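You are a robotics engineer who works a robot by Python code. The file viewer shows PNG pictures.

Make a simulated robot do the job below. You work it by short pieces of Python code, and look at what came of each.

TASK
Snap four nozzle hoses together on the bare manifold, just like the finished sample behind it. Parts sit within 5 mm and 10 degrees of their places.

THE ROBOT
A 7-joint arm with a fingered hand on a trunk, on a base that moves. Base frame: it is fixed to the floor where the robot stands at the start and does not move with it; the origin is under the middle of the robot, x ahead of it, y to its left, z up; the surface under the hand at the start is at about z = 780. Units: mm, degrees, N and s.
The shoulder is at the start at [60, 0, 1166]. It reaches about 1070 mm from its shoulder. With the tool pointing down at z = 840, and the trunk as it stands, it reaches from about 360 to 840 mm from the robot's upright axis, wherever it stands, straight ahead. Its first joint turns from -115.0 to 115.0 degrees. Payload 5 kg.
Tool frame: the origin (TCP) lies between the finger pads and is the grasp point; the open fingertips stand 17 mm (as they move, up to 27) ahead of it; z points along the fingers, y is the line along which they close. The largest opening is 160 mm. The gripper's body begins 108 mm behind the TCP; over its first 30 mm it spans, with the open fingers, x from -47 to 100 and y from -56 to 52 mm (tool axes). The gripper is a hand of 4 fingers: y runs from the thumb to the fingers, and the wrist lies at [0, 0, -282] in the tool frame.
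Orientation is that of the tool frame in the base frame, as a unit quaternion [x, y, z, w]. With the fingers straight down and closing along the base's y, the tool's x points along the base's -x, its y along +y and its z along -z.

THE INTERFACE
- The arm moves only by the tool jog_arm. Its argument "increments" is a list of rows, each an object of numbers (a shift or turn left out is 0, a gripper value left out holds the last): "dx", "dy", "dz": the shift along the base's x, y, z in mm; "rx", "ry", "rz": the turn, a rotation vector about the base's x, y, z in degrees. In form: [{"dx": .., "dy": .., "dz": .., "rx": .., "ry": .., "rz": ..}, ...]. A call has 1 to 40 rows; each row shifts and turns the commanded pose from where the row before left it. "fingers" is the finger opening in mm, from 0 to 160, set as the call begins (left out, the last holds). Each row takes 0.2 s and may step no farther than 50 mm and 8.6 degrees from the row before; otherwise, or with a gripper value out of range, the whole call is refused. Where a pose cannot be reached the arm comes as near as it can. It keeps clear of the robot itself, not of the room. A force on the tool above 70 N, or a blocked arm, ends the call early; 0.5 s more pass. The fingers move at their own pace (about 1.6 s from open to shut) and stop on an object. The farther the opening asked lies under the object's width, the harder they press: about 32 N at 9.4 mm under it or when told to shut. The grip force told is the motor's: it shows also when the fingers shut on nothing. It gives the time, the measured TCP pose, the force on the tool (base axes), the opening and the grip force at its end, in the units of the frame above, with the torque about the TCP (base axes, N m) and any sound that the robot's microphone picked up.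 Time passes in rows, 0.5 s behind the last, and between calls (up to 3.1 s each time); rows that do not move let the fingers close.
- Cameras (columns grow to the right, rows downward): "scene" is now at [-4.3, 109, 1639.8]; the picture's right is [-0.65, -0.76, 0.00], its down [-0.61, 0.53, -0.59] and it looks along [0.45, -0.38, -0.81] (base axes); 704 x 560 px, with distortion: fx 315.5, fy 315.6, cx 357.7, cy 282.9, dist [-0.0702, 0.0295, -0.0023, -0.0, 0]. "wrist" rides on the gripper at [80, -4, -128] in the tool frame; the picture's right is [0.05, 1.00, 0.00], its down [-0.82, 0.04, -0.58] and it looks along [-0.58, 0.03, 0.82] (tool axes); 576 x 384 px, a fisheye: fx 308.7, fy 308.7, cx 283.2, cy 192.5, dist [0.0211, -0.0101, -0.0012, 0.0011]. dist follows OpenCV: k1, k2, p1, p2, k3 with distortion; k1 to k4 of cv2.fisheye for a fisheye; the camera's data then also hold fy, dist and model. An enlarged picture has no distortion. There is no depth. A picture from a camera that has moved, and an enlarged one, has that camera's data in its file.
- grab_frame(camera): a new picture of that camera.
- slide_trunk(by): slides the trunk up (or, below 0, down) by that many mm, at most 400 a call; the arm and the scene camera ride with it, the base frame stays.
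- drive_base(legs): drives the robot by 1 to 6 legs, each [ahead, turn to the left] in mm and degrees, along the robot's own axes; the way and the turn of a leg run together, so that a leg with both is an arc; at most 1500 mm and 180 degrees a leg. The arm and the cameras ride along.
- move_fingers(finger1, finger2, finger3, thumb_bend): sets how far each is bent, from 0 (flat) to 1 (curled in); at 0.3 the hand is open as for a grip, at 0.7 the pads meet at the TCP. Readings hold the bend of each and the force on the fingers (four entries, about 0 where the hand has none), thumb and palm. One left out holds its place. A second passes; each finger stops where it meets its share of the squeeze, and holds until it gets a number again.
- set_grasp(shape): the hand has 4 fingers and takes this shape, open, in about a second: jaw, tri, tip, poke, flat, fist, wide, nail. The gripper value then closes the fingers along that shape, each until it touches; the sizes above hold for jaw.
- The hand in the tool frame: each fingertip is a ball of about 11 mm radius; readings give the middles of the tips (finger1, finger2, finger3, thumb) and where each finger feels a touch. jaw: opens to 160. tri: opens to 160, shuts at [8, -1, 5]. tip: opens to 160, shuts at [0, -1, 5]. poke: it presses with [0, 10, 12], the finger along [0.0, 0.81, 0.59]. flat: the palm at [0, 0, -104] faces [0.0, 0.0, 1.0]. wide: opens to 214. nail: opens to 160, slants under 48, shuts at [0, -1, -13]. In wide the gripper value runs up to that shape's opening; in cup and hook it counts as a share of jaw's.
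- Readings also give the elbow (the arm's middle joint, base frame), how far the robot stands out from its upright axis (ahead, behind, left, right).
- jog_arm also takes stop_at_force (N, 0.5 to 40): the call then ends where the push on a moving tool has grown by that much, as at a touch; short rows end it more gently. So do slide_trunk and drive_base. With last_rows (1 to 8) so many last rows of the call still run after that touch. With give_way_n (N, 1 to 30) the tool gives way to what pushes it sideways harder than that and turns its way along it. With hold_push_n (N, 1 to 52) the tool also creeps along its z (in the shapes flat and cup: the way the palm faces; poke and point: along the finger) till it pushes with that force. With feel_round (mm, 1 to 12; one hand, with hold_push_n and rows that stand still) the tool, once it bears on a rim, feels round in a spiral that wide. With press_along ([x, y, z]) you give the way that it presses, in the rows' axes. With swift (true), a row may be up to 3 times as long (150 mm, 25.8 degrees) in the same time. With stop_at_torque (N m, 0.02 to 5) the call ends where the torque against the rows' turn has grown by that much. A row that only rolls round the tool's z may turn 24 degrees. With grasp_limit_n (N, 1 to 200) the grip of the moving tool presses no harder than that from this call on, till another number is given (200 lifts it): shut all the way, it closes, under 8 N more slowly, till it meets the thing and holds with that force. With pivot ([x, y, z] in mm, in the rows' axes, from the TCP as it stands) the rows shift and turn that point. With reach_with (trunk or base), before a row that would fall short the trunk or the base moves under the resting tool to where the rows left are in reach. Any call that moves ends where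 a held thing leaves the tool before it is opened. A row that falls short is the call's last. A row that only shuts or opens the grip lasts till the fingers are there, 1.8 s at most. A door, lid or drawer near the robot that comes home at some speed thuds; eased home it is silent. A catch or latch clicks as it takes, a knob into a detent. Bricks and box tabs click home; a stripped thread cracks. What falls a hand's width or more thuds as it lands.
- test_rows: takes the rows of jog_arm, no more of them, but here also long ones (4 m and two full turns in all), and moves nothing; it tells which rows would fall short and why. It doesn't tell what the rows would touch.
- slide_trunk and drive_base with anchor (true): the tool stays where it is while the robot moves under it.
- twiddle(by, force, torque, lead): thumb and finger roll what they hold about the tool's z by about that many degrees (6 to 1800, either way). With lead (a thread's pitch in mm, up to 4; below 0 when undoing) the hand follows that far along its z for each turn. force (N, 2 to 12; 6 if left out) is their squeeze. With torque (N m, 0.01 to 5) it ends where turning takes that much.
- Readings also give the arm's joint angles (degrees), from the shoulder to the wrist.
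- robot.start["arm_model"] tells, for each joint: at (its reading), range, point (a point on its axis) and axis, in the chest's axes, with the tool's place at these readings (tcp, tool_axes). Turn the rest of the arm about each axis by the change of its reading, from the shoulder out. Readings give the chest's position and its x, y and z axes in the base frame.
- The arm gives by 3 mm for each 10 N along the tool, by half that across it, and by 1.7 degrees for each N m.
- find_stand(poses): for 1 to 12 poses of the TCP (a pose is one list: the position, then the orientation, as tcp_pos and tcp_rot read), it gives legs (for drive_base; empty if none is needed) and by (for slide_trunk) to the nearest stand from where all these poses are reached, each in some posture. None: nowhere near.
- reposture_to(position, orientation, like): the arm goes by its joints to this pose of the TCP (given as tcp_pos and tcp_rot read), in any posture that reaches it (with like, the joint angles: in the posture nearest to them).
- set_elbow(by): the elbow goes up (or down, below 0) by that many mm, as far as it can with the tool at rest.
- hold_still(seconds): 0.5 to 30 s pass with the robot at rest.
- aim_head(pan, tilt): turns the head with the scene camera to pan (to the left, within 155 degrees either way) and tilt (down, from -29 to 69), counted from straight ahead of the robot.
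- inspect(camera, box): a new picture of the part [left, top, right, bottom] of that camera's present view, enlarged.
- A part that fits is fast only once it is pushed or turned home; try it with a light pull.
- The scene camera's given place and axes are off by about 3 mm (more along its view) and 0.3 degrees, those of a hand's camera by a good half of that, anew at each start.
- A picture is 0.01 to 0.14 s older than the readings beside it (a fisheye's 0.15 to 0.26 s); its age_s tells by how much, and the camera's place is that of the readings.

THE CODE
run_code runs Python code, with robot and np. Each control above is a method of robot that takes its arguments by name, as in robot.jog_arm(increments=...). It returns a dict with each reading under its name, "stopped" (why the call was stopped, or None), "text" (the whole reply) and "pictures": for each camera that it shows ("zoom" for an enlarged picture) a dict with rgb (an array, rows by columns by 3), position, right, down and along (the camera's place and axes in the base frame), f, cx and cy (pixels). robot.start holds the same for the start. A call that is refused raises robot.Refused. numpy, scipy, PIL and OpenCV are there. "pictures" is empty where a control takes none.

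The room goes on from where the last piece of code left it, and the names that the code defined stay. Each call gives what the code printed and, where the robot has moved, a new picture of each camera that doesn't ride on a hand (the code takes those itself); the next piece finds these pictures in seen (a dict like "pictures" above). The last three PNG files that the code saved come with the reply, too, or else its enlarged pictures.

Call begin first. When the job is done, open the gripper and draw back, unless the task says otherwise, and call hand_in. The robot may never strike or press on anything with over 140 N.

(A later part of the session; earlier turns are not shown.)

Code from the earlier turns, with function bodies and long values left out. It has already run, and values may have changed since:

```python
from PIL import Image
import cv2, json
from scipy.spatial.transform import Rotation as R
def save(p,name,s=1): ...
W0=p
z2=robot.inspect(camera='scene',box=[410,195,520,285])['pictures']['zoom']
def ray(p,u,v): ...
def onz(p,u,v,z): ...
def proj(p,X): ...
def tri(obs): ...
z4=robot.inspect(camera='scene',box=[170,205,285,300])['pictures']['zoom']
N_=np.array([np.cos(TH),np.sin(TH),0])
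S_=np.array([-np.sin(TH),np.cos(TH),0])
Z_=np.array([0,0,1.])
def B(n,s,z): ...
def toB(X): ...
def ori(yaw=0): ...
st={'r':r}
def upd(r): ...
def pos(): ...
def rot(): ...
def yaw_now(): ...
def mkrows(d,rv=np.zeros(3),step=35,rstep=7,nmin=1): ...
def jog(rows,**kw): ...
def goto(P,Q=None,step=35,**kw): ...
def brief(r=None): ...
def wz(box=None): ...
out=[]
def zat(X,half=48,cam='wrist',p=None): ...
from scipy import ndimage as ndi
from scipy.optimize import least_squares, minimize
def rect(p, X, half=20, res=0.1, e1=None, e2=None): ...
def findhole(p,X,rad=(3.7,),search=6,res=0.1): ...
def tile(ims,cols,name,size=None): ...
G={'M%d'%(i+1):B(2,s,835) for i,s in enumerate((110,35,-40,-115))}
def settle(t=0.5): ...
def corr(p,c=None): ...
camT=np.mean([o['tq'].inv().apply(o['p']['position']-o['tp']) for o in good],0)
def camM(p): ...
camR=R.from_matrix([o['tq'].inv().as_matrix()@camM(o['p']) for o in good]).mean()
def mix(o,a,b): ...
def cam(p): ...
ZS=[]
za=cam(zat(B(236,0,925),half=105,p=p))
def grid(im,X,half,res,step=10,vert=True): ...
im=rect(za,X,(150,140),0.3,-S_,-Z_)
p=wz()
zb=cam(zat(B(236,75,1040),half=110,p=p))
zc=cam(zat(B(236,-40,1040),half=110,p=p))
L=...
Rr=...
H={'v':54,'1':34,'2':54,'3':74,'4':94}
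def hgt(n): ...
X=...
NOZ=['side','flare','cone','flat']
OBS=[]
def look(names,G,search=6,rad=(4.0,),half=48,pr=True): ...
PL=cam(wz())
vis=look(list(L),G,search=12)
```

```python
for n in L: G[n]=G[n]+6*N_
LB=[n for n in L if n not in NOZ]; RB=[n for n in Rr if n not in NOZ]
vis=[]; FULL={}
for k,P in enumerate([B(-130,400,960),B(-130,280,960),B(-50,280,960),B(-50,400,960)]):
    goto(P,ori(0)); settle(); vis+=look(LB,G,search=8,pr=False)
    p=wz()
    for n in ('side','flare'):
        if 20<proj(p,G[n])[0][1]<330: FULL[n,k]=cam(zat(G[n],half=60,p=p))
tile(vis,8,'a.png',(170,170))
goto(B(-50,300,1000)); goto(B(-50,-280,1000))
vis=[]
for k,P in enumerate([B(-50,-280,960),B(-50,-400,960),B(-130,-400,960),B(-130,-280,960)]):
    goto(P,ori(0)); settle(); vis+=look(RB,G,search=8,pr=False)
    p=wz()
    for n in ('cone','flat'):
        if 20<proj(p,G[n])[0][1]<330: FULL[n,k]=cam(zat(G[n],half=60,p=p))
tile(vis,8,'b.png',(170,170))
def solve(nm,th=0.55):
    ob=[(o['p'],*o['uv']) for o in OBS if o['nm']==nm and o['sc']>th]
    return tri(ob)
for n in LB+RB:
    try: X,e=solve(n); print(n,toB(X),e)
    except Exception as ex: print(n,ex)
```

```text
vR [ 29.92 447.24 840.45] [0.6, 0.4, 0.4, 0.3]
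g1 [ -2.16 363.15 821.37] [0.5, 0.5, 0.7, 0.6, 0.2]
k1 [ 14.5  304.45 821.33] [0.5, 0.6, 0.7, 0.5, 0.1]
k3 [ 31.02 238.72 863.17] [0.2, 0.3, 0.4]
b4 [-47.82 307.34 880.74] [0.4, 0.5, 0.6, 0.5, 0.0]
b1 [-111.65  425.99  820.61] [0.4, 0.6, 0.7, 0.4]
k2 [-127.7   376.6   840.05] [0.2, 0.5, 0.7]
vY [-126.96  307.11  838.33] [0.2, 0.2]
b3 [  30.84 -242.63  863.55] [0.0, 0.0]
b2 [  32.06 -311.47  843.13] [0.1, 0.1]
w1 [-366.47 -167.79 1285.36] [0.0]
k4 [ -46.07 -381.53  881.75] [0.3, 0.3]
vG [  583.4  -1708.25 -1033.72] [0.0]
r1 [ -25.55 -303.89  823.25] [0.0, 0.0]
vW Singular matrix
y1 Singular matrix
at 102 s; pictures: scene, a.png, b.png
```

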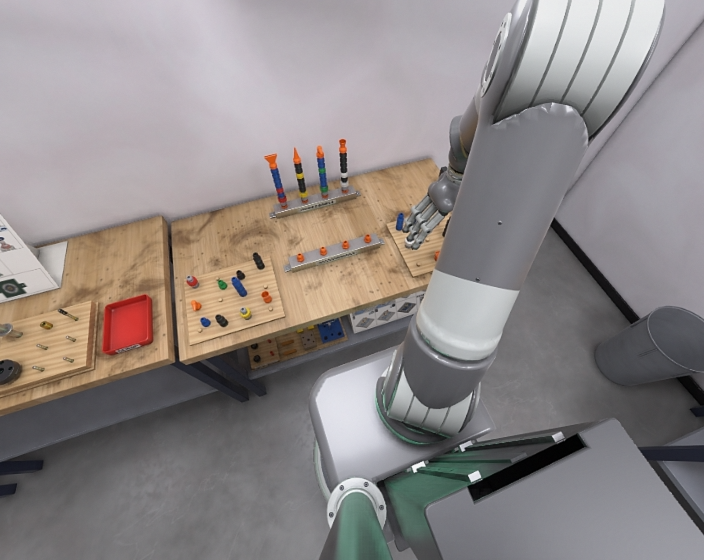

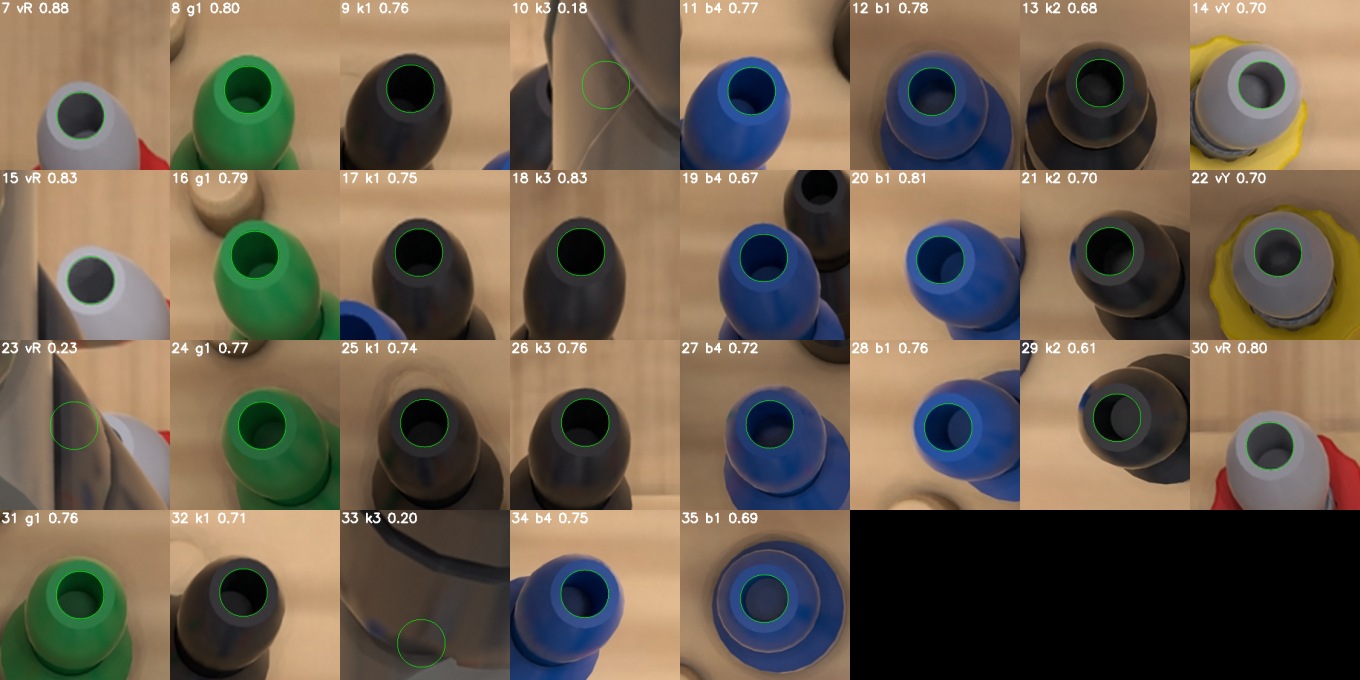

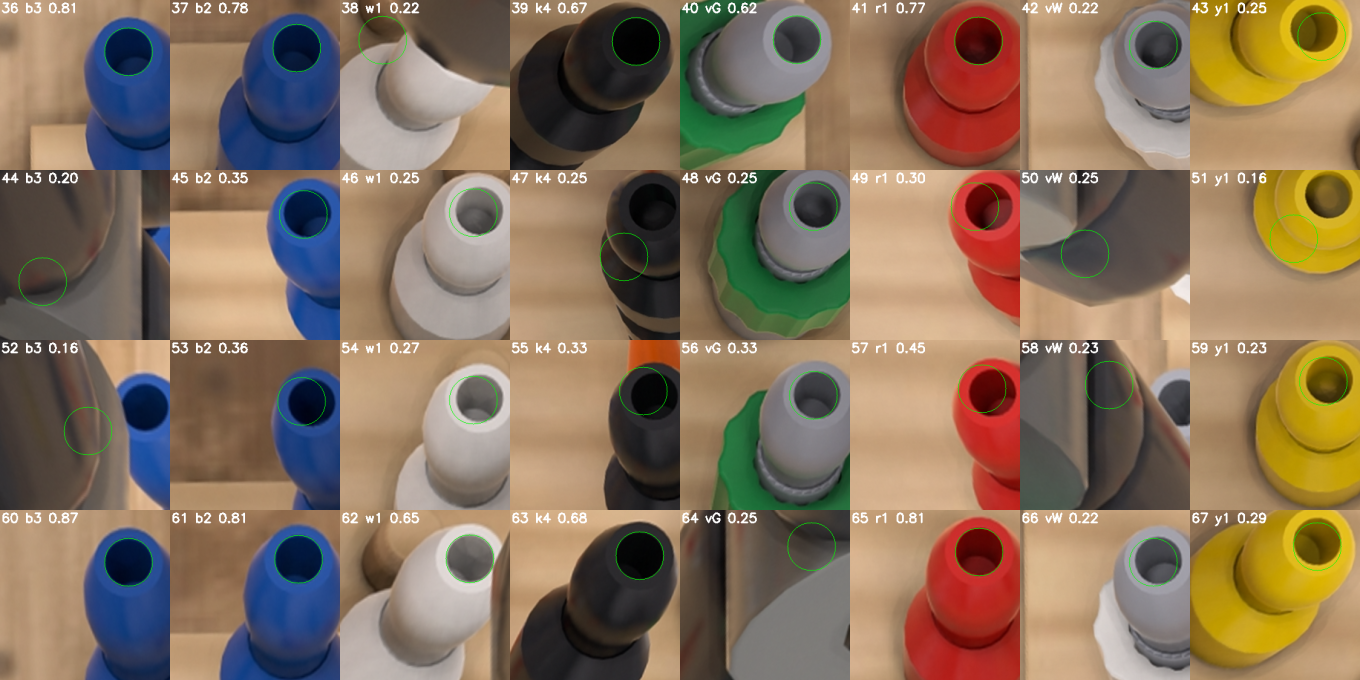

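```python
for n in Rr: G[n]=G[n]+7*N_-8*S_-2*Z_
for o in OBS:
    if o['nm'] in RB:
        Xc,rr,sc,vi=findhole(o['p'],G[o['nm']],(4.0,),5); o.update(X=Xc,sc=sc,uv=proj(o['p'],Xc)[0])
for n in LB+RB:
    X,e=solve(n); print(n,toB(X),e); G[n]=X
print(list(FULL))
ims=[]
for (n,k),z in FULL.items():
    X=G[n].copy(); X[2]=835
    im=rect(z,X,40,0.25); cv2.putText(im,'%s %d'%(n,k),(2,20),0,0.7,(255,255,255),2); cv2.drawMarker(im,(160,160),(0,255,0)); ims.append(im)
tile(ims,4,'a.png')
```

```text
vR [ 29.92 447.24 840.45] [0.6, 0.4, 0.4, 0.3]
g1 [ -2.16 363.15 821.37] [0.5, 0.5, 0.7, 0.6, 0.2]
k1 [ 14.5  304.45 821.33] [0.5, 0.6, 0.7, 0.5, 0.1]
k3 [ 31.02 238.72 863.17] [0.2, 0.3, 0.4]
b4 [-47.82 307.34 880.74] [0.4, 0.5, 0.6, 0.5, 0.0]
b1 [-111.65  425.99  820.61] [0.4, 0.6, 0.7, 0.4]
k2 [-127.7   376.6   840.05] [0.2, 0.5, 0.7]
vY [-126.96  307.11  838.33] [0.2, 0.2]
b3 [  33.64 -241.96  859.74] [0.1, 0.7, 0.8]
b2 [  34.41 -311.81  839.88] [0.2, 0.6, 0.9, 0.6]
w1 [  12.61 -447.41  818.91] [0.4, 0.8, 0.5]
k4 [ -44.79 -382.58  879.2 ] [0.3, 0.4, 0.7, 0.6]
vG [ -43.89 -452.78  836.47] [0.4, 0.6, 0.3]
r1 [ -23.8  -304.11  819.57] [0.3, 0.4, 0.8, 0.7]
vW [ -47.46 -243.13  841.  ] [0.0, 0.0]
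y1 [-103.4  -423.58  818.92] [0.4, 0.4, 0.6, 0.6]
[('side', 0), ('flare', 0), ('side', 1), ('flare', 1), ('side', 2), ('flare', 2), ('side', 3), ('flare', 3), ('cone', 0), ('cone', 1), ('cone', 2), ('flat', 2), ('cone', 3), ('flat', 3)]
at 102 s; pictures: a.png
```

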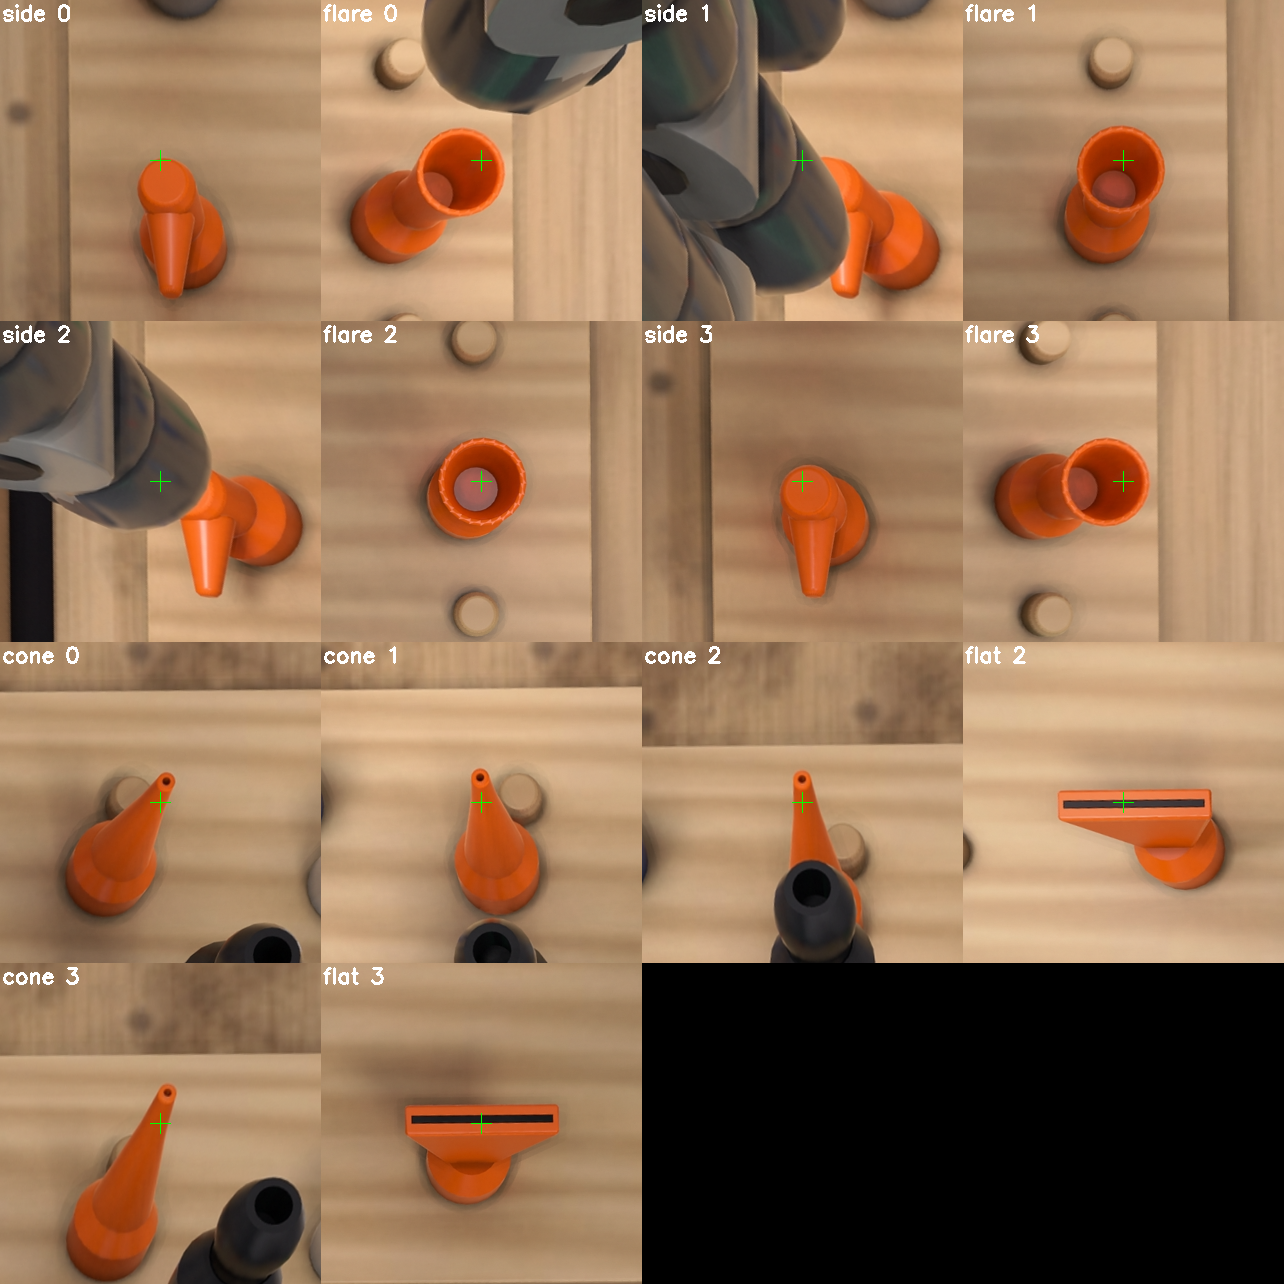

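```python
def rectpt(n,k,u,v):
    X=G[n].copy(); X[2]=835
    P=X+(u*0.25-40)*(-S_)+(v*0.25-40)*(-N_)
    return (FULL[n,k],*proj(FULL[n,k],P)[0])
NZ={}
for n,l in {'side':[(0,166,185),(3,807-642,491-321)],
            'flare':[(0,461-321,172),(1,1121-963,170),(2,482-321,482-321),(3,1106-963,482-321)],
            'cone':[(0,166,781-642),(1,480-321,777-642),(2,802-642,779-642),(3,167,1093-963)],
            'flat':[(2,1134-963,803-642),(3,482-321,1119-963)]}.items():
    X,e=tri([rectpt(n,*a) for a in l]); print(n,toB(X),e); NZ[n]=X
G.update(NZ)
for i,s_ in enumerate((109.3,34.6,-39.9,-114.6)): G['M%d'%(i+1)]=B((1.7,2.4,3.1,3.9)[i],s_,837)
# wrist camera in the tool frame
TC=corr(dict(position=camT,right=camR.as_matrix()[:,0],down=camR.as_matrix()[:,1],along=camR.as_matrix()[:,2],f=308.7,fy=308.7,cx=283.2,cy=192.5,dist=W0['dist'],model='fisheye'))
def onx(u,v,x):
    o,d=ray(TC,u,v); return o+d*(x-o[0])/d[0]
for nm,uv in {'f2 DIP20':(942-576,169),'f2 PIP20':(1019-576,227),'th IP20':(783-576,166),'th MCP20':(697-576,208),'f2 DIP50':(398,174),'f2 PIP50':(456,230),'th IP50':(177,165),'th MCP50':(91,213)}.items(): print(nm,onx(*uv,13))
for nm,uv in {'f1 DIP':(541,150),'f1 PIP':(546,185)}.items(): print(nm,onx(*uv,43))
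print(proj(TC,[[-0.2,21,6.4],[0.4,-22.3,4]]))
im=cv2.resize(out[2],None,fx=3,fy=3,interpolation=cv2.INTER_CUBIC)
for c in ([-0.2,21,6.4],[0.4,-22.3,4]):
    u,v=proj(TC,c)[0]; rr=11/np.linalg.norm(c-TC['position'])*308.7
    cv2.circle(im,(int(u*3+1),int(v*3+1)),int(rr*3),(0,255,0),1)
Image.fromarray(im[300:900,300:1500]).save('a.png')
```

```text
side [-48.56 447.1  821.96] [0.1, 0.1]
flare [-92.83 239.28 825.67] [0.5, 0.5, 0.4, 0.3]
cone [  14.55 -375.58  838.31] [0.4, 0.5, 0.7, 0.6]
flat [-125.26 -313.52  829.73] [0.6, 0.6]
f2 DIP20 [ 13.    34.49 -14.35]
f2 PIP20 [ 13.    56.27 -52.08]
th IP20 [ 13.   -33.91 -18.62]
th MCP20 [ 13.   -60.03 -49.39]
f2 DIP50 [ 13.    49.08 -16.82]
f2 PIP50 [ 13.    61.42 -53.7 ]
th IP50 [ 13.   -47.14 -18.68]
th MCP50 [ 13.   -71.08 -53.42]
f1 DIP [ 43.   104.34 -37.86]
f1 PIP [ 43.    79.55 -66.48]
[[326.42 168.49]
 [240.83 165.59]]
at 102 s; pictures: a.png
```

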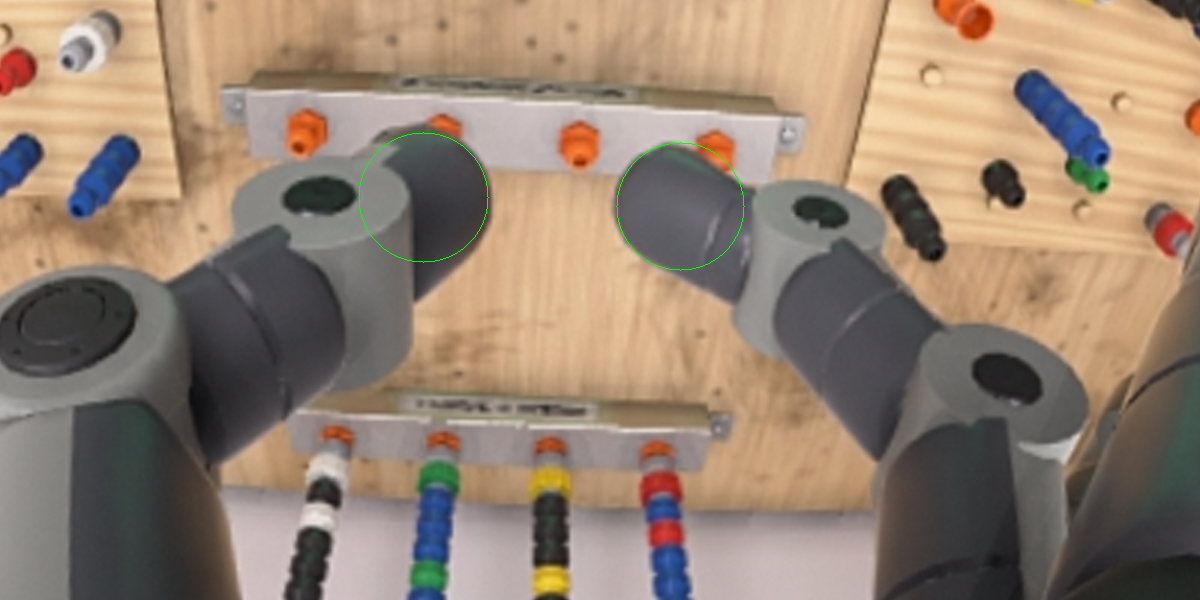

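```python
ZB=789.
def handpts(w):
    ch=[([(0,w/2+10,6),(0,w/2+24,-16),(0,53+w/6,-53),(0,45,-110)],[11.5,13,15,15]),
        ([(0,-w/2-12.5,4),(0,-w/2-23,-18.6),(0,-53-w/2.7,-50),(0,-45,-110)],[12.5,14,17,18])]
    for x in (30,-30):
        ch.append(([(x,125,-15),(x,104,-38),(x,80,-66),(x,45,-110)],[12,13,15,15]))
        ch.append(([(x,105,1),(x,90,-25),(x,72,-58),(x,45,-110)],[12,13,15,15]))
        ch.append(([(x,116,-6),(x,97,-31)],[12,13]))
    ch.append(([(40,0,-130),(82,-4,-130)],[25,25]))
    P=[];Rd=[]
    for pts,rs in ch:
        pts=np.array(pts,float)
        for i in range(len(pts)-1):
            for t in np.linspace(0,1,7): P.append(pts[i]*(1-t)+pts[i+1]*t); Rd.append(rs[i]*(1-t)+rs[i+1]*t)
    return np.array(P),np.array(Rd)
ONB=set(LB+RB+NOZ)
TOP={i:837. for i in (1,2,3,4)}
def obstacles(skip=None):
    ob=[]
    for n in ONB:
        if n==skip: continue
        ob.append((n,G[n],14 if n[0]=='v' else 12))
        if n=='flat': ob+=[(n,G[n]+k*S_,6) for k in (-16,16)]
        if n=='side': ob+=[(n,G[n]-k*N_,5) for k in (14,24)]
    for i in TOP:
        if skip==i: continue
        X=G['M%d'%i].copy(); X[2]=TOP[i]; ob.append(('H%d'%i,X,14))
        if i==1 and TOP[i]>1010: ob+=[('H1',X+k*S_,6) for k in (-16,16)]
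        if i==3 and TOP[i]>1010: ob+=[('H3',X-k*N_,5) for k in (14,24)]
    if not isinstance(skip,int):
        for s in range(-150,151,15): ob.append(('man',B(3,s,816),22))
    for n in range(-140,40,20):
        for s in (565,590,620): ob.append(('tray',B(n,s,815),12))
    for s in (112,37,-38,-113): ob.append(('sample',B(236,s,1040),25))
    for n in (31,-48,-127):
        for s in (238,307.5,377,447): ob.append(('peg',B(n,s,ZB+6),6))
    for n in (34,-46,-126):
        for s in (-242.5,-312.5,-382.5,-452.5): ob.append(('peg',B(n,s,ZB+6),6))
    return ob
def clear(P,yaw,w,skip=None,pegs=False):
    H_,Rd=handpts(w); Wp=ori(yaw).apply(H_)+P; best=(99,None)
    for n,X,rr in obstacles(skip):
        if n=='peg' and not pegs: continue
        dh=np.maximum(np.hypot(*(Wp[:,:2]-X[:2]).T)-rr,0); dv=np.maximum(Wp[:,2]-X[2],0)
        d=(np.hypot(dh,dv)-Rd).min()
        if d<best[0]: best=(round(float(d)),n)
    return best
def scan(n,dz,w=46):
    P=G[n]+dz*Z_
    print(n,[(y,)+clear(P,y,w,n) for y in range(-180,91,15)])
for n in ('vR','vY','vG','vW'): scan(n,-20,48)
```

```text
vR [(-180, -5, 'g1'), (-165, 5, 'k1'), (-150, 31, 'k1'), (-135, 32, 'side'), (-120, 22, 'side'), (-105, 14, 'side'), (-90, 11, 'side'), (-75, 14, 'side'), (-60, 22, 'side'), (-45, 28, 'g1'), (-30, 15, 'tray'), (-15, -8, 'tray'), (0, -7, 'tray'), (15, -7, 'tray'), (30, -8, 'tray'), (45, -1, 'tray'), (60, 8, 'side'), (75, -10, 'side'), (90, 4, 'b1')]
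vY [(-180, -8, 'k2'), (-165, -3, 'k2'), (-150, 5, 'flare'), (-135, 2, 'b4'), (-120, -15, 'b4'), (-105, -15, 'b4'), (-90, -9, 'b4'), (-75, -15, 'b4'), (-60, -15, 'b4'), (-45, -1, 'g1'), (-30, -7, 'b1'), (-15, -8, 'b1'), (0, -7, 'b1'), (15, -7, 'b1'), (30, 4, 'k2'), (45, 11, 'flare'), (60, 11, 'b4'), (75, -8, 'b4'), (90, -17, 'b4')]
vG [(-180, -17, 'k4'), (-165, -12, 'k4'), (-150, 6, 'k4'), (-135, 5, 'y1'), (-120, 0, 'y1'), (-105, -1, 'w1'), (-90, -7, 'w1'), (-75, -6, 'w1'), (-60, -13, 'cone'), (-45, -8, 'cone'), (-30, -14, 'k4'), (-15, -15, 'k4'), (0, -15, 'k4'), (15, -14, 'k4'), (30, -15, 'k4'), (45, -1, 'k4'), (60, 0, 'y1'), (75, -1, 'w1'), (90, -8, 'w1')]
vW [(-180, 7, 'k4'), (-165, -12, 'k4'), (-150, -13, 'b2'), (-135, -4, 'b2'), (-120, -12, 'b2'), (-105, -14, 'b3'), (-90, -2, 'b3'), (-75, -14, 'b3'), (-60, -11, 'b3'), (-45, -8, 'man'), (-30, -10, 'H4'), (-15, -8, 'H4'), (0, -8, 'man'), (15, 2, 'r1'), (30, 2, 'r1'), (45, 9, 'r1'), (60, 14, 'b3'), (75, -2, 'b3'), (90, -10, 'b3')]
at 102 s; pictures: none, as the robot has not moved
```

```python
SEQ={1:['vR','b1','r1','b4','flat'],2:['vY','k3','y1','k2','cone'],3:['vG','b3','g1','b2','side'],4:['vW','k1','w1','k4','flare']}
def pitch(n): return 40 if n[0]=='v' else (0 if n in NOZ else 20*int(n[-1]))
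def graspz(n): # TCP height on the board
    return (ZB+19+5) if n in NOZ else G[n][2]-(10 if n[0]=='v' else 12)+5
YAWS=np.arange(-180,180,5)
def cmat(n,w,zz=None):
    H_,Rd=handpts(w); P=G[n].copy(); P[2]=graspz(n) if zz is None else zz
    ob=obstacles(n); names=sorted(set(o[0] for o in ob if o[0]!='peg')); Mx={k:np.full(len(YAWS),99.) for k in names}
    for j,y in enumerate(YAWS):
        Wp=ori(y).apply(H_)+P
        for k,X,rr in ob:
            if k=='peg' or np.hypot(*(X-P)[:2])>220: continue
            dh=np.maximum(np.hypot(*(Wp[:,:2]-X[:2]).T)-rr,0); dv=np.maximum(Wp[:,2]-X[2],0)
            Mx[k][j]=min(Mx[k][j],(np.hypot(dh,dv)-Rd).min())
    return Mx
CM={n:cmat(n,36 if n in NOZ else 30) for n in ONB}
def bestyaw(n,present,lo=-180,hi=180):
    c=np.min([v for k,v in CM[n].items() if k in present or k in('man','tray','sample')],0)
    c=np.where((YAWS>=lo)&(YAWS<=hi),c,-99); j=c.argmax(); return c[j],YAWS[j],c
from functools import lru_cache
@lru_cache(None)
def dp(s):
    if s==(5,5,5,5): return (0,())
    present={n for i in range(4) for n in SEQ[i+1][s[i]:]}; best=None
    hs=[sum(pitch(n) for n in SEQ[i+1][:s[i]]) for i in range(4)]
    for i in range(4):
        if s[i]==5: continue
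        n=SEQ[i+1][s[i]]; c,y,_=bestyaw(n,present,-150,75)
        cost=np.exp(-c/5)+0.002*max(0,max(hs)-hs[i]-20)
        t=list(s); t[i]+=1; v,path=dp(tuple(t))
        if best is None or v+cost<best[0]: best=(v+cost,((n,int(y),round(c),max(hs)-hs[i]),)+path)
    return best
print(dp((0,0,0,0)))
print(robot.start['arm_model']['range'], st['r']['joint angles'], st['r']['text'])
```

```text
(np.float64(0.6157843880945151), (('vG', -135, 18, 0), ('vR', -145, 42, 40), ('vY', 45, 24, 40), ('vW', 55, 23, 40), ('b1', 50, 24, 0), ('k1', -40, 23, 20), ('k3', -75, 57, 20), ('b3', -90, 51, 60), ('r1', -50, 18, 40), ('w1', -80, 44, 40), ('y1', -135, 37, 0), ('g1', -110, 42, 20), ('b4', -100, 64, 40), ('flat', -5, 57, 0), ('k2', 50, 76, 40), ('k4', 10, 48, 80), ('cone', -105, 48, 0), ('b2', -135, 99, 40), ('side', -100, 85, 0), ('flare', -40, 98, 0)))
[[-112.0, 112.0], [-18.0, 155.0], [-147.0, 147.0], [2.0, 147.0], [-164.0, 164.0], [-164.0, 164.0], [-172.0, 172.0]] [38.7, 23.1, 4.4, 114.2, -15.9, 50.0, -134.9] clock: 102.2
tcp_pos: [301.2, -645.0, 963.3]
tcp_rot: [0.108, 0.994, 0.0, -0.002]
ft_force: [0.2, 0.3, -0.1]
mean force: [0.2, -0.13, 0.55]
ft_torque: [0.0, -0.01, -0.01]
width: 158.7
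grasp_force: 0.1
shape: jaw
bend: [0.3, 0.3, 0.3, 0.31]
finger forces: [0.1, 0.1, 0.0, 0.0, 0.0, 0.0]
fingertips: [[30.0, 89.9, 5.2], [-0.9, 90.6, 7.0], [-29.7, 91.0, 6.2], [0.3, -93.6, 4.2]]
joint angles: [38.7, 23.1, 4.4, 114.2, -15.9, 50.0, -134.9]
elbow: [91.5, -435.4, 1504.5]
trunk travel left (down, up): [-775.0, 215.0]
robot x, y, heading: [-92.5, -279.3, -11.7]
stands out: [524.0, 302.0, 345.0, 385.0]
chest position: [-89.2, -281.2, 1166.0]
chest axes: [[0.9793, -0.2026, 0.0], [0.2026, 0.9793, 0.0001], [0.0, -0.0001, 1.0]]
head pan, tilt: [-20.0, 60.1]
at 102 s; pictures: none, as the robot has not moved
```

```python
E={'p':pos(),'v':1.0,'q':rot()}
def fuse(pic=None):
    # fuse readings into the estimate of the TCP
    m=pos(); var=0.5; q=rot()
    if pic is not None:
        q=R.from_matrix(camM(pic))*camR.inv()
        m=0.5*m+0.5*(np.array(pic['position'])-q.apply(camT)); var=0.25
    E['m']=m
    k=E['v']/(E['v']+var); E['p']=E['p']+k*(m-E['p']); E['v']*=(1-k); E['q']=q
def jog(rows,**kw):
    r=upd(robot.jog_arm(increments=rows,**kw))
    d=np.array([[x.get(k,0) for k in('dx','dy','dz')] for x in rows]).sum(0)
    E['p']=E['p']+d; E['v']+=0.03+min(0.6,np.linalg.norm(d)/200); E['new']=True; E['q']=rot()
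    if r['stopped'] or 'hold_push_n' in kw or np.linalg.norm(E['p']-pos())>4.5: E['p']=pos(); E['v']=5
    if r['stopped']: print('STOPPED:',r['stopped'])
    return r
def goto(P,yaw=None,step=35,Q=None,**kw):
    d=np.array(P,float)-E['p']; rv=np.zeros(3)
    if yaw is not None:
        dy=yaw-E['yaw']
        if abs(dy)>20: rv=np.array([0,0,dy])
        else: rv=np.degrees((ori(yaw)*E['q'].inv()).as_rotvec())
        E['yaw']=yaw
    if Q is not None: rv=np.degrees((Q*E['q'].inv()).as_rotvec())
    rows=mkrows(d,rv,step,8); r=None
    while rows: r=jog(rows[:40],**kw); rows=rows[40:]
    return r
E['yaw']=0
def snap():
    settle(); p=wz()
    if E.get('new',True): fuse(p); E['new']=False
    return p
def cam(p):
    q=dict(p); q['position']=E['p']+E['q'].apply(camT); return corr(q)
def tool(X): return E['q'].inv().apply(np.array(X)-E['p'])
def world(x): return E['p']+E['q'].apply(x)
def status():
    r=st['r']; extra=[l for l in r['text'].split('\n') if l.split(':')[0] not in KNOWN]
    print('B',toB(E['p']),'meas',toB(pos()),'F',r['ft_force'],'w',r['width'],'g',r['grasp_force'],'t',r['clock'],extra)
KNOWN={l.split(':')[0] for l in st['r']['text'].split('\n')}|{"joints allow a turn about the tool's z of"}
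goto(B(-50,-280,1000))
upd(robot.set_grasp(shape='tip'))
goto(B(0,200,1000),-60,fingers=32)
goto(G['vR']+60*Z_,-135); goto(G['vR']+25*Z_,-135)
p=snap(); status(); print(st['r']['joint angles'],st['r']['fingertips'])
z=cam(zat(G['vR'],half=60,p=p)); Xc,rr,sc,vi=findhole(z,G['vR'],(4.0,),6); print(toB(Xc),toB(G['vR']),sc,tool(Xc))
save(z,'a.png'); save(p,'b.png',1.5)
```

```text
B [ 30.72 446.25 865.95] meas [ 31.15 446.73 865.4 ] F [1.1, 0.2, 0.9] w 32.8 g 0.1 t 111.1 []
[-44.3, 63.0, -12.8, 57.7, -6.5, 71.2, 57.9] [[29.7, 121.7, -13.1], [-0.3, 26.5, 6.5], [-30.3, 125.5, -14.9], [0.1, -28.4, 3.9]]
[ 31.22 447.54 840.45] [ 29.92 447.24 840.45] 0.6874019285744559 [ 1.24 -0.5  25.51]
at 111 s; pictures: scene, a.png, b.png
```

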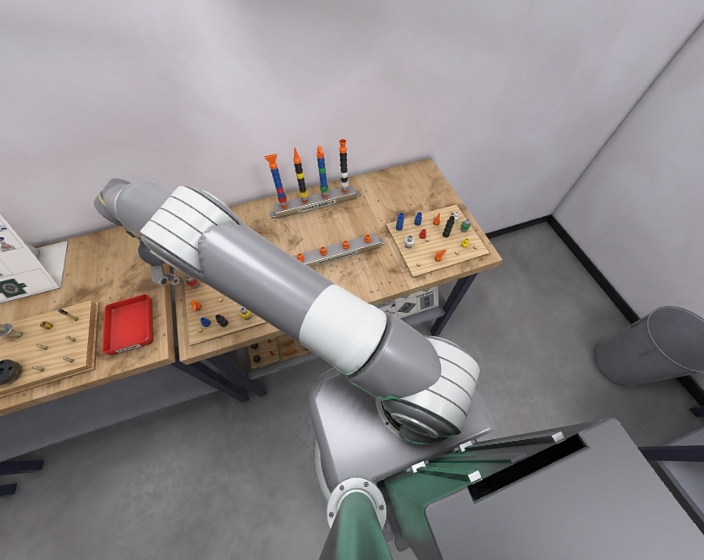

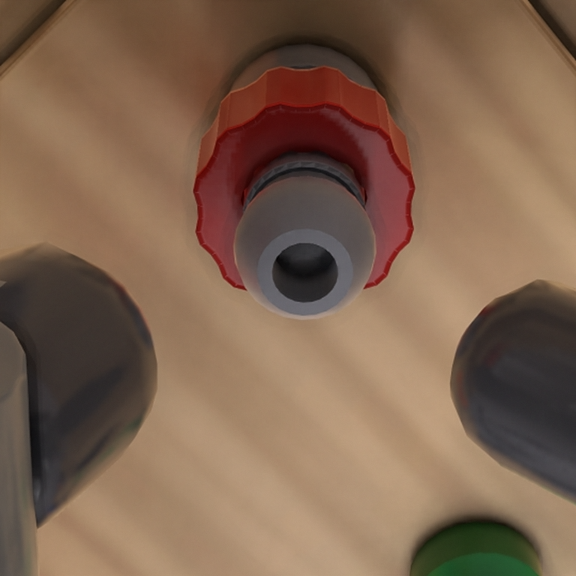

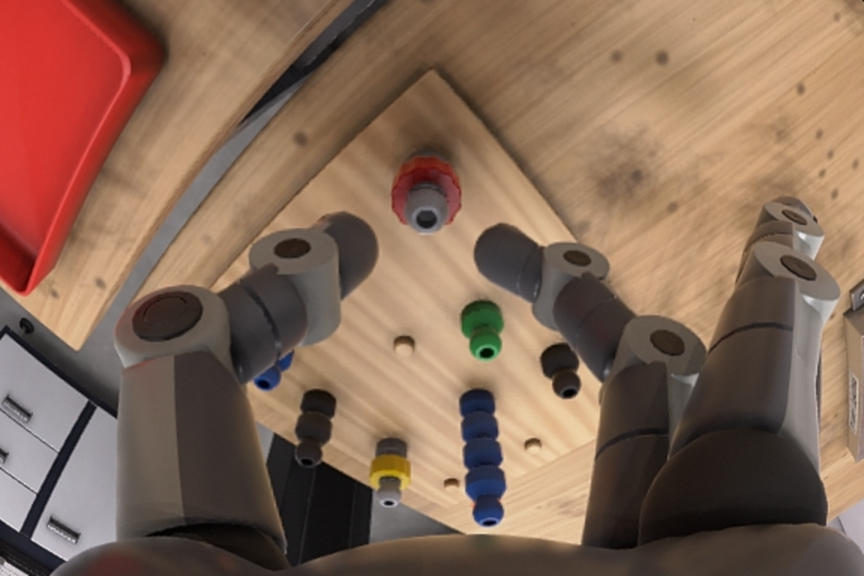

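```python
def circ(im,p,X,r,col=(0,255,0),sc=1):
    t=np.linspace(0,2*np.pi,60); P=np.array(X)+r*np.outer(np.cos(t),N_)+r*np.outer(np.sin(t),S_)
    uv=(proj(p,P)+0.5)*sc-0.5; cv2.polylines(im,[np.round(uv*16).astype(np.int32)],True,col,1,cv2.LINE_AA,4)
ims=[]
for n,prof,h in (('vY',[(0,4),(-6.2,8.5),(-18,14.2),(-33,14.2),(-50,12)],48),('g1',[(0,4),(-6.2,8.5),(-22,12),(-31,12)],48),('b4',[(0,4),(-6.2,8.5),(-22,12),(-31,12),(-91,12)],64)):
    z=cam(zat(G[n]-(hgt(n)/2-2)*Z_,half=h,p=p)); Xc,rr,sc,vi=findhole(z,G[n],(4.0,),4); print(toB(Xc)-toB(G[n]),sc)
    im=z['rgb'].copy()
    for dz,rr in prof: circ(im,z,Xc+dz*Z_,rr,(255,0,255))
    ims+=[z['rgb'][::-1,::-1],im[::-1,::-1]]
tile(ims[::2]+ims[1::2],3,'a.png')
```

```text
[-2.  -2.9  0. ] 0.7816918770920709
[ 0.2 -0.7  0. ] 0.830367275096523
[-0.2 -1.6  0. ] 0.7741553724310819
at 111 s; pictures: a.png
```

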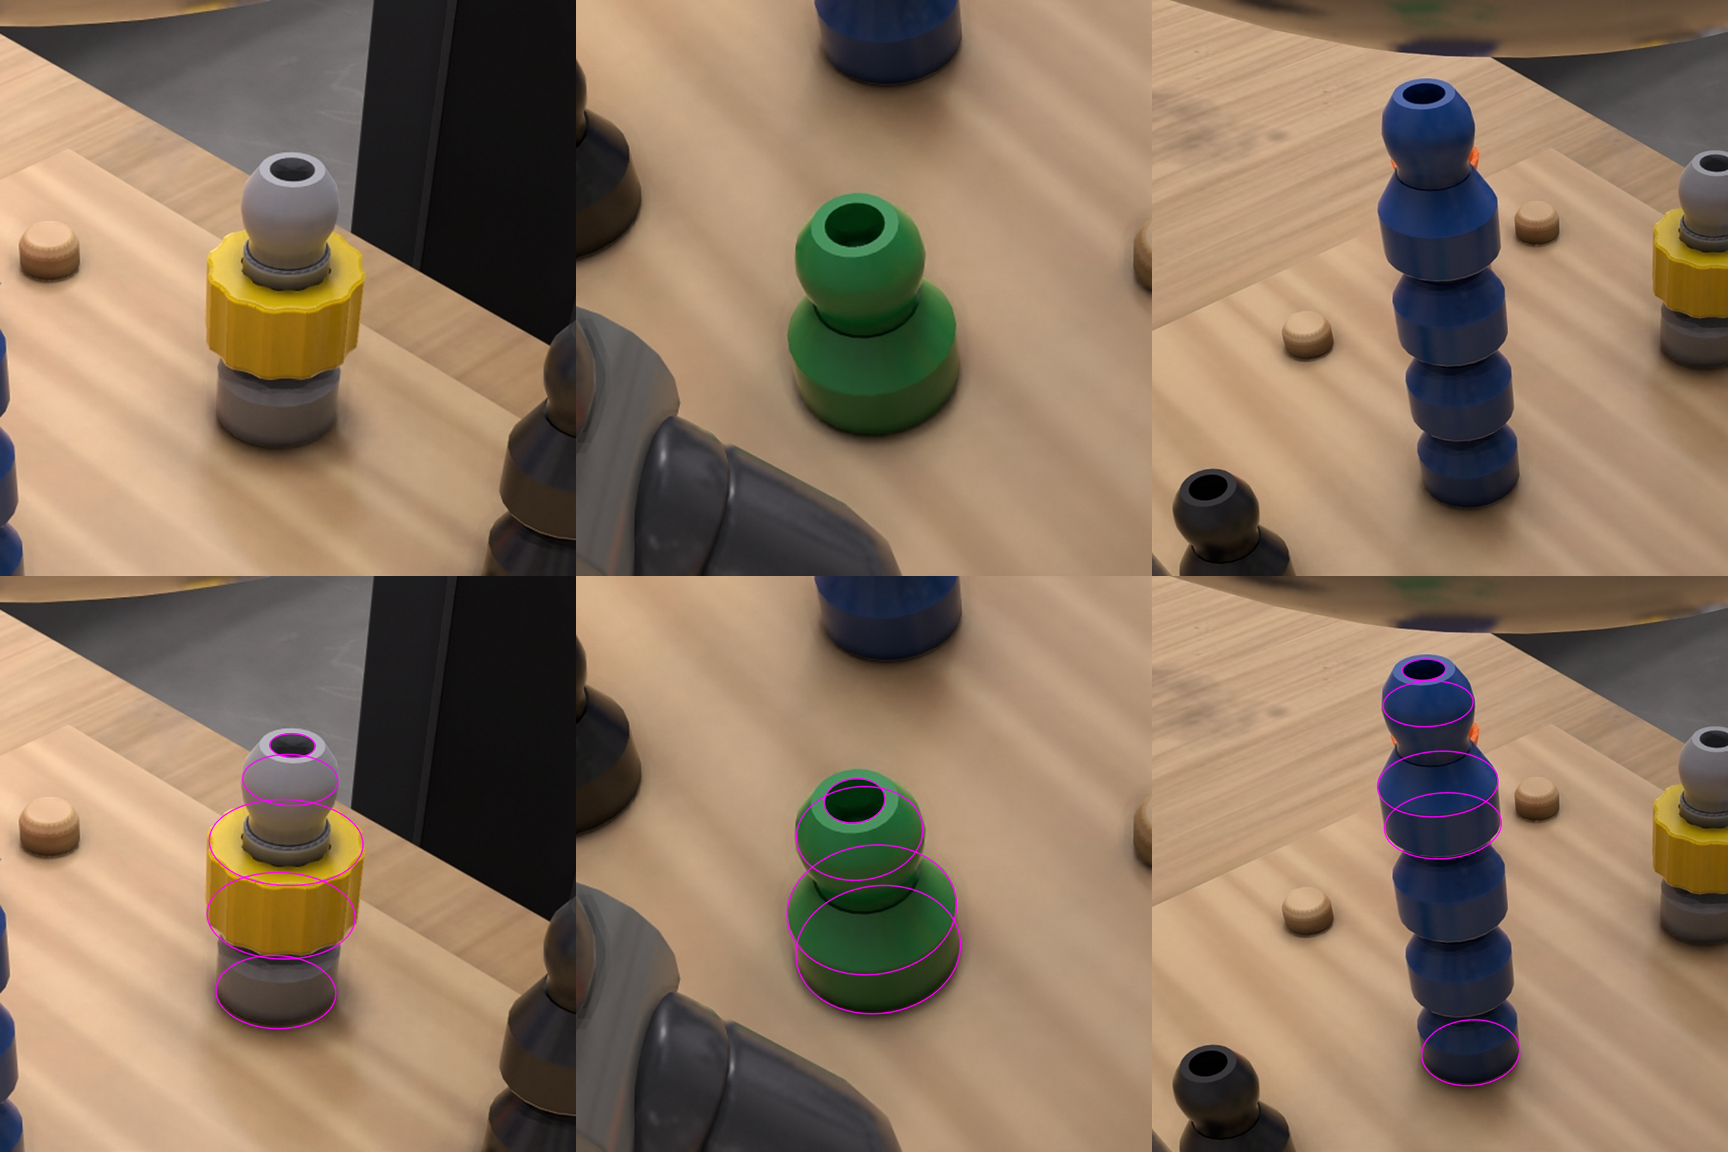

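```python
GP=np.array([0,-0.5])
def see(X,half=48,search=5,p=None,rad=(4.0,)):
    p=p or snap(); z=cam(zat(X,half=half,p=p)); Xc,rr,sc,vi=findhole(z,X,rad,search); return Xc,sc,z
def over(Xc,zt):
    P=np.array(Xc)-E['q'].apply([GP[0],GP[1],0]); P[2]=zt; return P
goto(over(Xc if False else B(31.2,447.5,840),838),-135,step=8,stop_at_force=6)
Xc,sc,z=see(G['vR']); status(); print(tool(Xc),sc)
save(z,'a.png')
```

```text
B [ 31.35 447.21 836.46] meas [ 31.34 447.7  836.5 ] F [0.1, 0.0, -1.1] w 32.8 g 0.0 t 113.2 []
[ 1.07 -1.25 -3.98] 0.7370246856622118
at 113 s; pictures: scene, a.png
```

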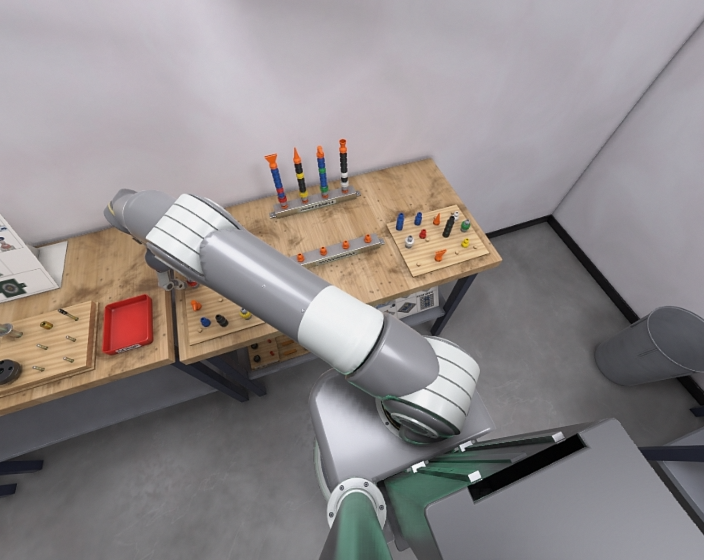

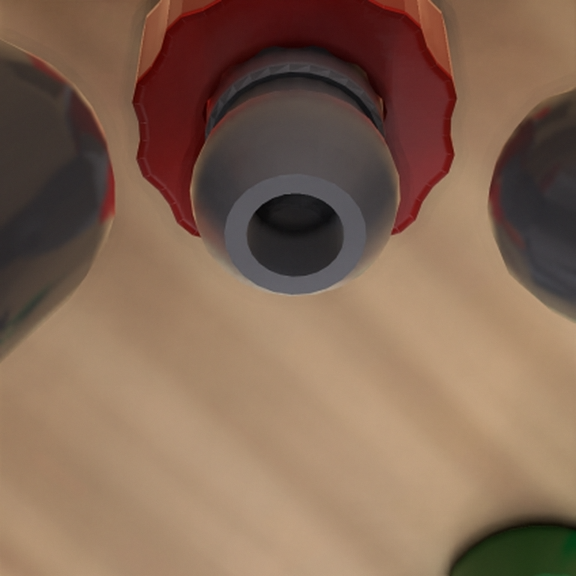

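```python
def basis(nv):
    a=np.cross(nv,S_); a/=np.linalg.norm(a); return a,np.cross(nv,a)
def edgepts(p,X,r,nv=Z_,w=0.6,n=72):
    a,b=basis(nv); t=np.linspace(0,2*np.pi,n,endpoint=False); rs=np.arange(r-w,r+w+1e-6,0.02)
    D=np.outer(np.cos(t),a)+np.outer(np.sin(t),b)
    P=X+D[:,None,:]*rs[None,:,None]; uv=proj(p,P.reshape(-1,3))
    g=ndi.gaussian_filter(p['rgb'].astype(float).sum(2),0.8)
    I=ndi.map_coordinates(g,[uv[:,1],uv[:,0]],order=3,prefilter=False).reshape(n,-1)
    dI=ndi.gaussian_filter1d(I,2,axis=1,order=1); j=dI.argmax(1); s=dI.max(1)
    ok=(j>2)&(j<len(rs)-3)&(s>0.25*np.median(s))
    return uv.reshape(n,-1,2)[np.arange(n),j][ok]
def fitcirc(p,X,r=4.0,free_n=True,nv=Z_):
    X=np.array(X,float); o=np.array(p['position'])
    for it in range(2):
        uv=edgepts(p,X,r,nv); c=np.c_[(uv[:,0]-p['cx'])/p['f'],(uv[:,1]-p['cy'])/p['f'],np.ones(len(uv))]@camM(p).T
        def rs(x):
            n=Z_+x[3]*N_+x[4]*S_; n=n/np.linalg.norm(n)
            Q=o+c*(((x[:3]-o)@n)/(c@n))[:,None]
            return np.r_[np.linalg.norm(Q-x[:3],axis=1)-r,x[3:5]*(0.001 if free_n else 100)]
        s=least_squares(rs,np.r_[X,nv@N_/nv[2],nv@S_/nv[2]],loss='soft_l1',f_scale=0.03,x_scale=[1,1,1,.01,.01]); X=s.x[:3]
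        nv=Z_+s.x[3]*N_+s.x[4]*S_; nv/=np.linalg.norm(nv)
    return X,np.degrees(np.arctan(s.x[3:5])),np.median(abs(s.fun[:-2]))
for o in OBS:
    if o['sc']>0.6 and o['nm'] in LB+RB:
        X,tl,e=fitcirc(o['p'],o['X'],free_n=False); X2,tl2,e2=fitcirc(o['p'],o['X'])
        d0=np.linalg.norm(G[o['nm']]-o['p']['position']); d=np.linalg.norm(X-o['p']['position'])
        print(o['nm'],round(d0),'ratio %.4f'%(d/d0),'dz %.1f'%(X[2]-G[o['nm']][2]),tl2,'%.3f'%e)
X,tl,e=fitcirc(z,Xc,free_n=False); print(tool(X),e, fitcirc(z,Xc))
```

```text
vR 375 ratio 1.0211 dz -7.2 [-0.58 -0.42] 0.013
g1 368 ratio 1.0177 dz -6.3 [-1.17 -0.1 ] 0.011
k1 375 ratio 1.0182 dz -6.4 [-0.58 -0.41] 0.011
k3 357 ratio 1.0261 dz -8.0 [-0.53 -0.05] 0.011
b4 300 ratio 1.0158 dz -4.6 [-0.83  0.12] 0.008
vR 346 ratio 1.0246 dz -6.2 [-0.23 -0.19] 0.010
g1 337 ratio 1.0178 dz -4.8 [-0.64  0.05] 0.013
k1 358 ratio 1.0194 dz -5.4 [-0.16  0.03] 0.002
b4 275 ratio 1.0160 dz -3.5 [-0.19  0.01] 0.006
b1 285 ratio 1.0139 dz -3.7 [-0.41 -0.1 ] 0.010
k2 261 ratio 1.0120 dz -3.0 [-0.87  0.19] 0.004
vY 276 ratio 1.0140 dz -3.6 [-0.42  0.44] 0.010
vR 383 ratio 1.0231 dz -5.4 [-0.36 -0.04] 0.010
g1 347 ratio 1.0151 dz -3.5 [-0.76  0.1 ] 0.014
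k1 347 ratio 1.0194 dz -4.7 [-0.56  0.01] 0.010
k3 330 ratio 1.0262 dz -5.8 [-0.05 -0.09] 0.010
b4 263 ratio 1.0144 dz -2.6 [-0.59 -0.08] 0.013
b1 320 ratio 1.0159 dz -3.9 [-0.33 -0.42] 0.012
k2 278 ratio 1.0127 dz -2.9 [-0.51 -0.01] 0.010
vY 262 ratio 1.0107 dz -2.6 [-1.29 -0.45] 0.011
g1 311 ratio 1.0163 dz -4.6 [-0.74 -0.18] 0.011
k1 307 ratio 1.0160 dz -4.4 [-0.45 -0.13] 0.010
k3 281 ratio 1.0249 dz -5.7 [-0.35  0.17] 0.009
b4 228 ratio 1.0149 dz -3.2 [-0.5  -0.25] 0.009
b1 310 ratio 1.0163 dz -4.7 [-0.2  -0.41] 0.011
k2 270 ratio 1.0131 dz -3.5 [-0.22 -0.32] 0.012
vR 301 ratio 1.0172 dz -4.2 [-0.49 -0.11] 0.011
g1 299 ratio 1.0150 dz -4.0 [-0.77 -0.03] 0.013
k1 318 ratio 1.0166 dz -4.5 [-0.37  0.16] 0.009
b4 241 ratio 1.0124 dz -2.6 [-0.41  0.13] 0.010
b1 271 ratio 1.0112 dz -3.0 [-0.44  0.34] 0.008
b3 283 ratio 1.0122 dz -2.8 [-0.41 -0.04] 0.010
b2 297 ratio 1.0110 dz -2.8 [-0.29  0.03] 0.006
k4 245 ratio 1.0100 dz -2.2 [-0.12 -0.05] 0.010
vG 314 ratio 1.0103 dz -2.6 [-0.12  0.18] 0.008
r1 288 ratio 1.0125 dz -3.4 [-0.83 -0.15] 0.009
vW 263 ratio 1.0268 dz -6.6 [-0.28 -0.36] 0.009
y1 303 ratio 1.0108 dz -3.0 [-0.12  0.54] 0.010
b2 311 ratio 1.0108 dz -2.3 [-0.37 -0.15] 0.012
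w1 307 ratio 1.0073 dz -1.8 [-0.68  0.34] 0.010
k4 226 ratio 1.0047 dz -0.8 [-0.43 -0.25] 0.011
r1 305 ratio 1.0103 dz -2.6 [-0.33 -0.42] 0.006
y1 271 ratio 1.0096 dz -2.6 [-4.02  4.58] 0.010
b3 372 ratio 1.0200 dz -5.1 [-0.71  0.16] 0.014
b2 360 ratio 1.0168 dz -4.8 [-0.14  0.1 ] 0.007
w1 351 ratio 1.0107 dz -3.4 [-0.52 -0.08] 0.014
k4 266 ratio 1.0096 dz -2.4 [-0.19  0.  ] 0.010
vG 304 ratio 1.0076 dz -2.1 [-0.57  0.08] 0.015
r1 341 ratio 1.0137 dz -4.2 [-0.22 -0.27] 0.010
y1 289 ratio 1.0108 dz -3.1 [-0.57 -0.05] 0.011
b3 338 ratio 1.0148 dz -2.8 [-0.14 -0.13] 0.012
b2 351 ratio 1.0150 dz -3.4 [-0.51 -0.2 ] 0.008
w1 387 ratio 1.0152 dz -3.8 [-0.85 -0.16] 0.015
k4 286 ratio 1.0114 dz -2.0 [-0.41  0.01] 0.009
r1 329 ratio 1.0103 dz -2.4 [-0.89 -0.22] 0.011
vW 301 ratio 1.0225 dz -5.6 [-0.42 -0.12] 0.012
y1 324 ratio 1.0114 dz -2.8 [-0.06  0.38] 0.011
[-0.89 -1.12 -0.84] 0.004067456313448625 (array([614.3 ,  28.97, 837.01]), array([0.29, 0.3 ]), np.float64(0.004642331170141123))
at 113 s; pictures: none, as the robot has not moved
```

```python
RH=3.97
def pose(X,half=48,search=5,p=None,nv=Z_):
    Xc,sc,z=see(X,half,search,p); X3,tl,e=fitcirc(z,Xc,RH,True,nv)
    return dict(X=X3,t=tool(X3),tilt=tl,sc=sc,e=e,z=z)
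def pp(m,lab=''): print(lab,'tool',m['t'],'B',toB(m['X']),'tilt',m['tilt'],'sc %.2f e %.3f'%(m['sc'],m['e']))
def tmove(d,**kw): return jog(mkrows(E['q'].apply(d)),**kw)
tmove([-0.3,-0.65,0]); m=pose(G['vR']); pp(m)
r=jog([{}]*5,fingers=0,grasp_limit_n=6); status(); print(r['fingertips'],r['finger forces'])
m=pose(G['vR']); pp(m); a=m['z']
r=jog([{}]*3,fingers=0,grasp_limit_n=200); status(); print(r['fingertips'],r['finger forces'])
m=pose(G['vR']); pp(m); tile([a['rgb'],m['z']['rgb']],2,'a.png')
```

```text
tool [ 0.41 -0.42 -0.77] B [ 30.74 447.57 837.31] tilt [0.22 0.32] sc 0.72 e 0.007
B [ 30.75 446.98 836.54] meas [ 31.19 447.46 836.3 ] F [0.3, 0.5, -0.8] w 16.0 g 5.8 t 116.5 ['touch: [-, [0.3, 8.1, 6.1], -, [0.8, -9.4, 4.8]]']
[[30.4, 105.3, 0.0], [0.4, 15.2, 5.8], [-29.8, 100.2, 2.1], [-0.5, -20.2, 3.1]] [0.0, 4.3, 0.1, 0.0, 4.4, 0.0]
 tool [ 0.55 -1.65 -1.7 ] B [ 30.   448.33 838.25] tilt [-1.15  1.99] sc 0.68 e 0.010
B [ 30.78 446.78 836.55] meas [ 31.29 447.48 836.4 ] F [0.5, -0.1, -0.6] w 14.8 g 32.1 t 118.1 ['touch: [-, [-0.4, 11.0, 9.3], -, [0.0, -8.4, 3.7]]']
[[30.2, 105.4, -0.3], [0.4, 15.2, 5.8], [-29.8, 96.0, 3.9], [0.3, -17.0, 2.6]] [0.1, 27.4, 0.0, 0.1, 27.7, 0.0]
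 tool [ 0.58  0.45 -2.6 ] B [ 31.52 446.75 839.13] tilt [ 2.42 -1.74] sc 0.67 e 0.009
at 119 s; pictures: scene, a.png
```

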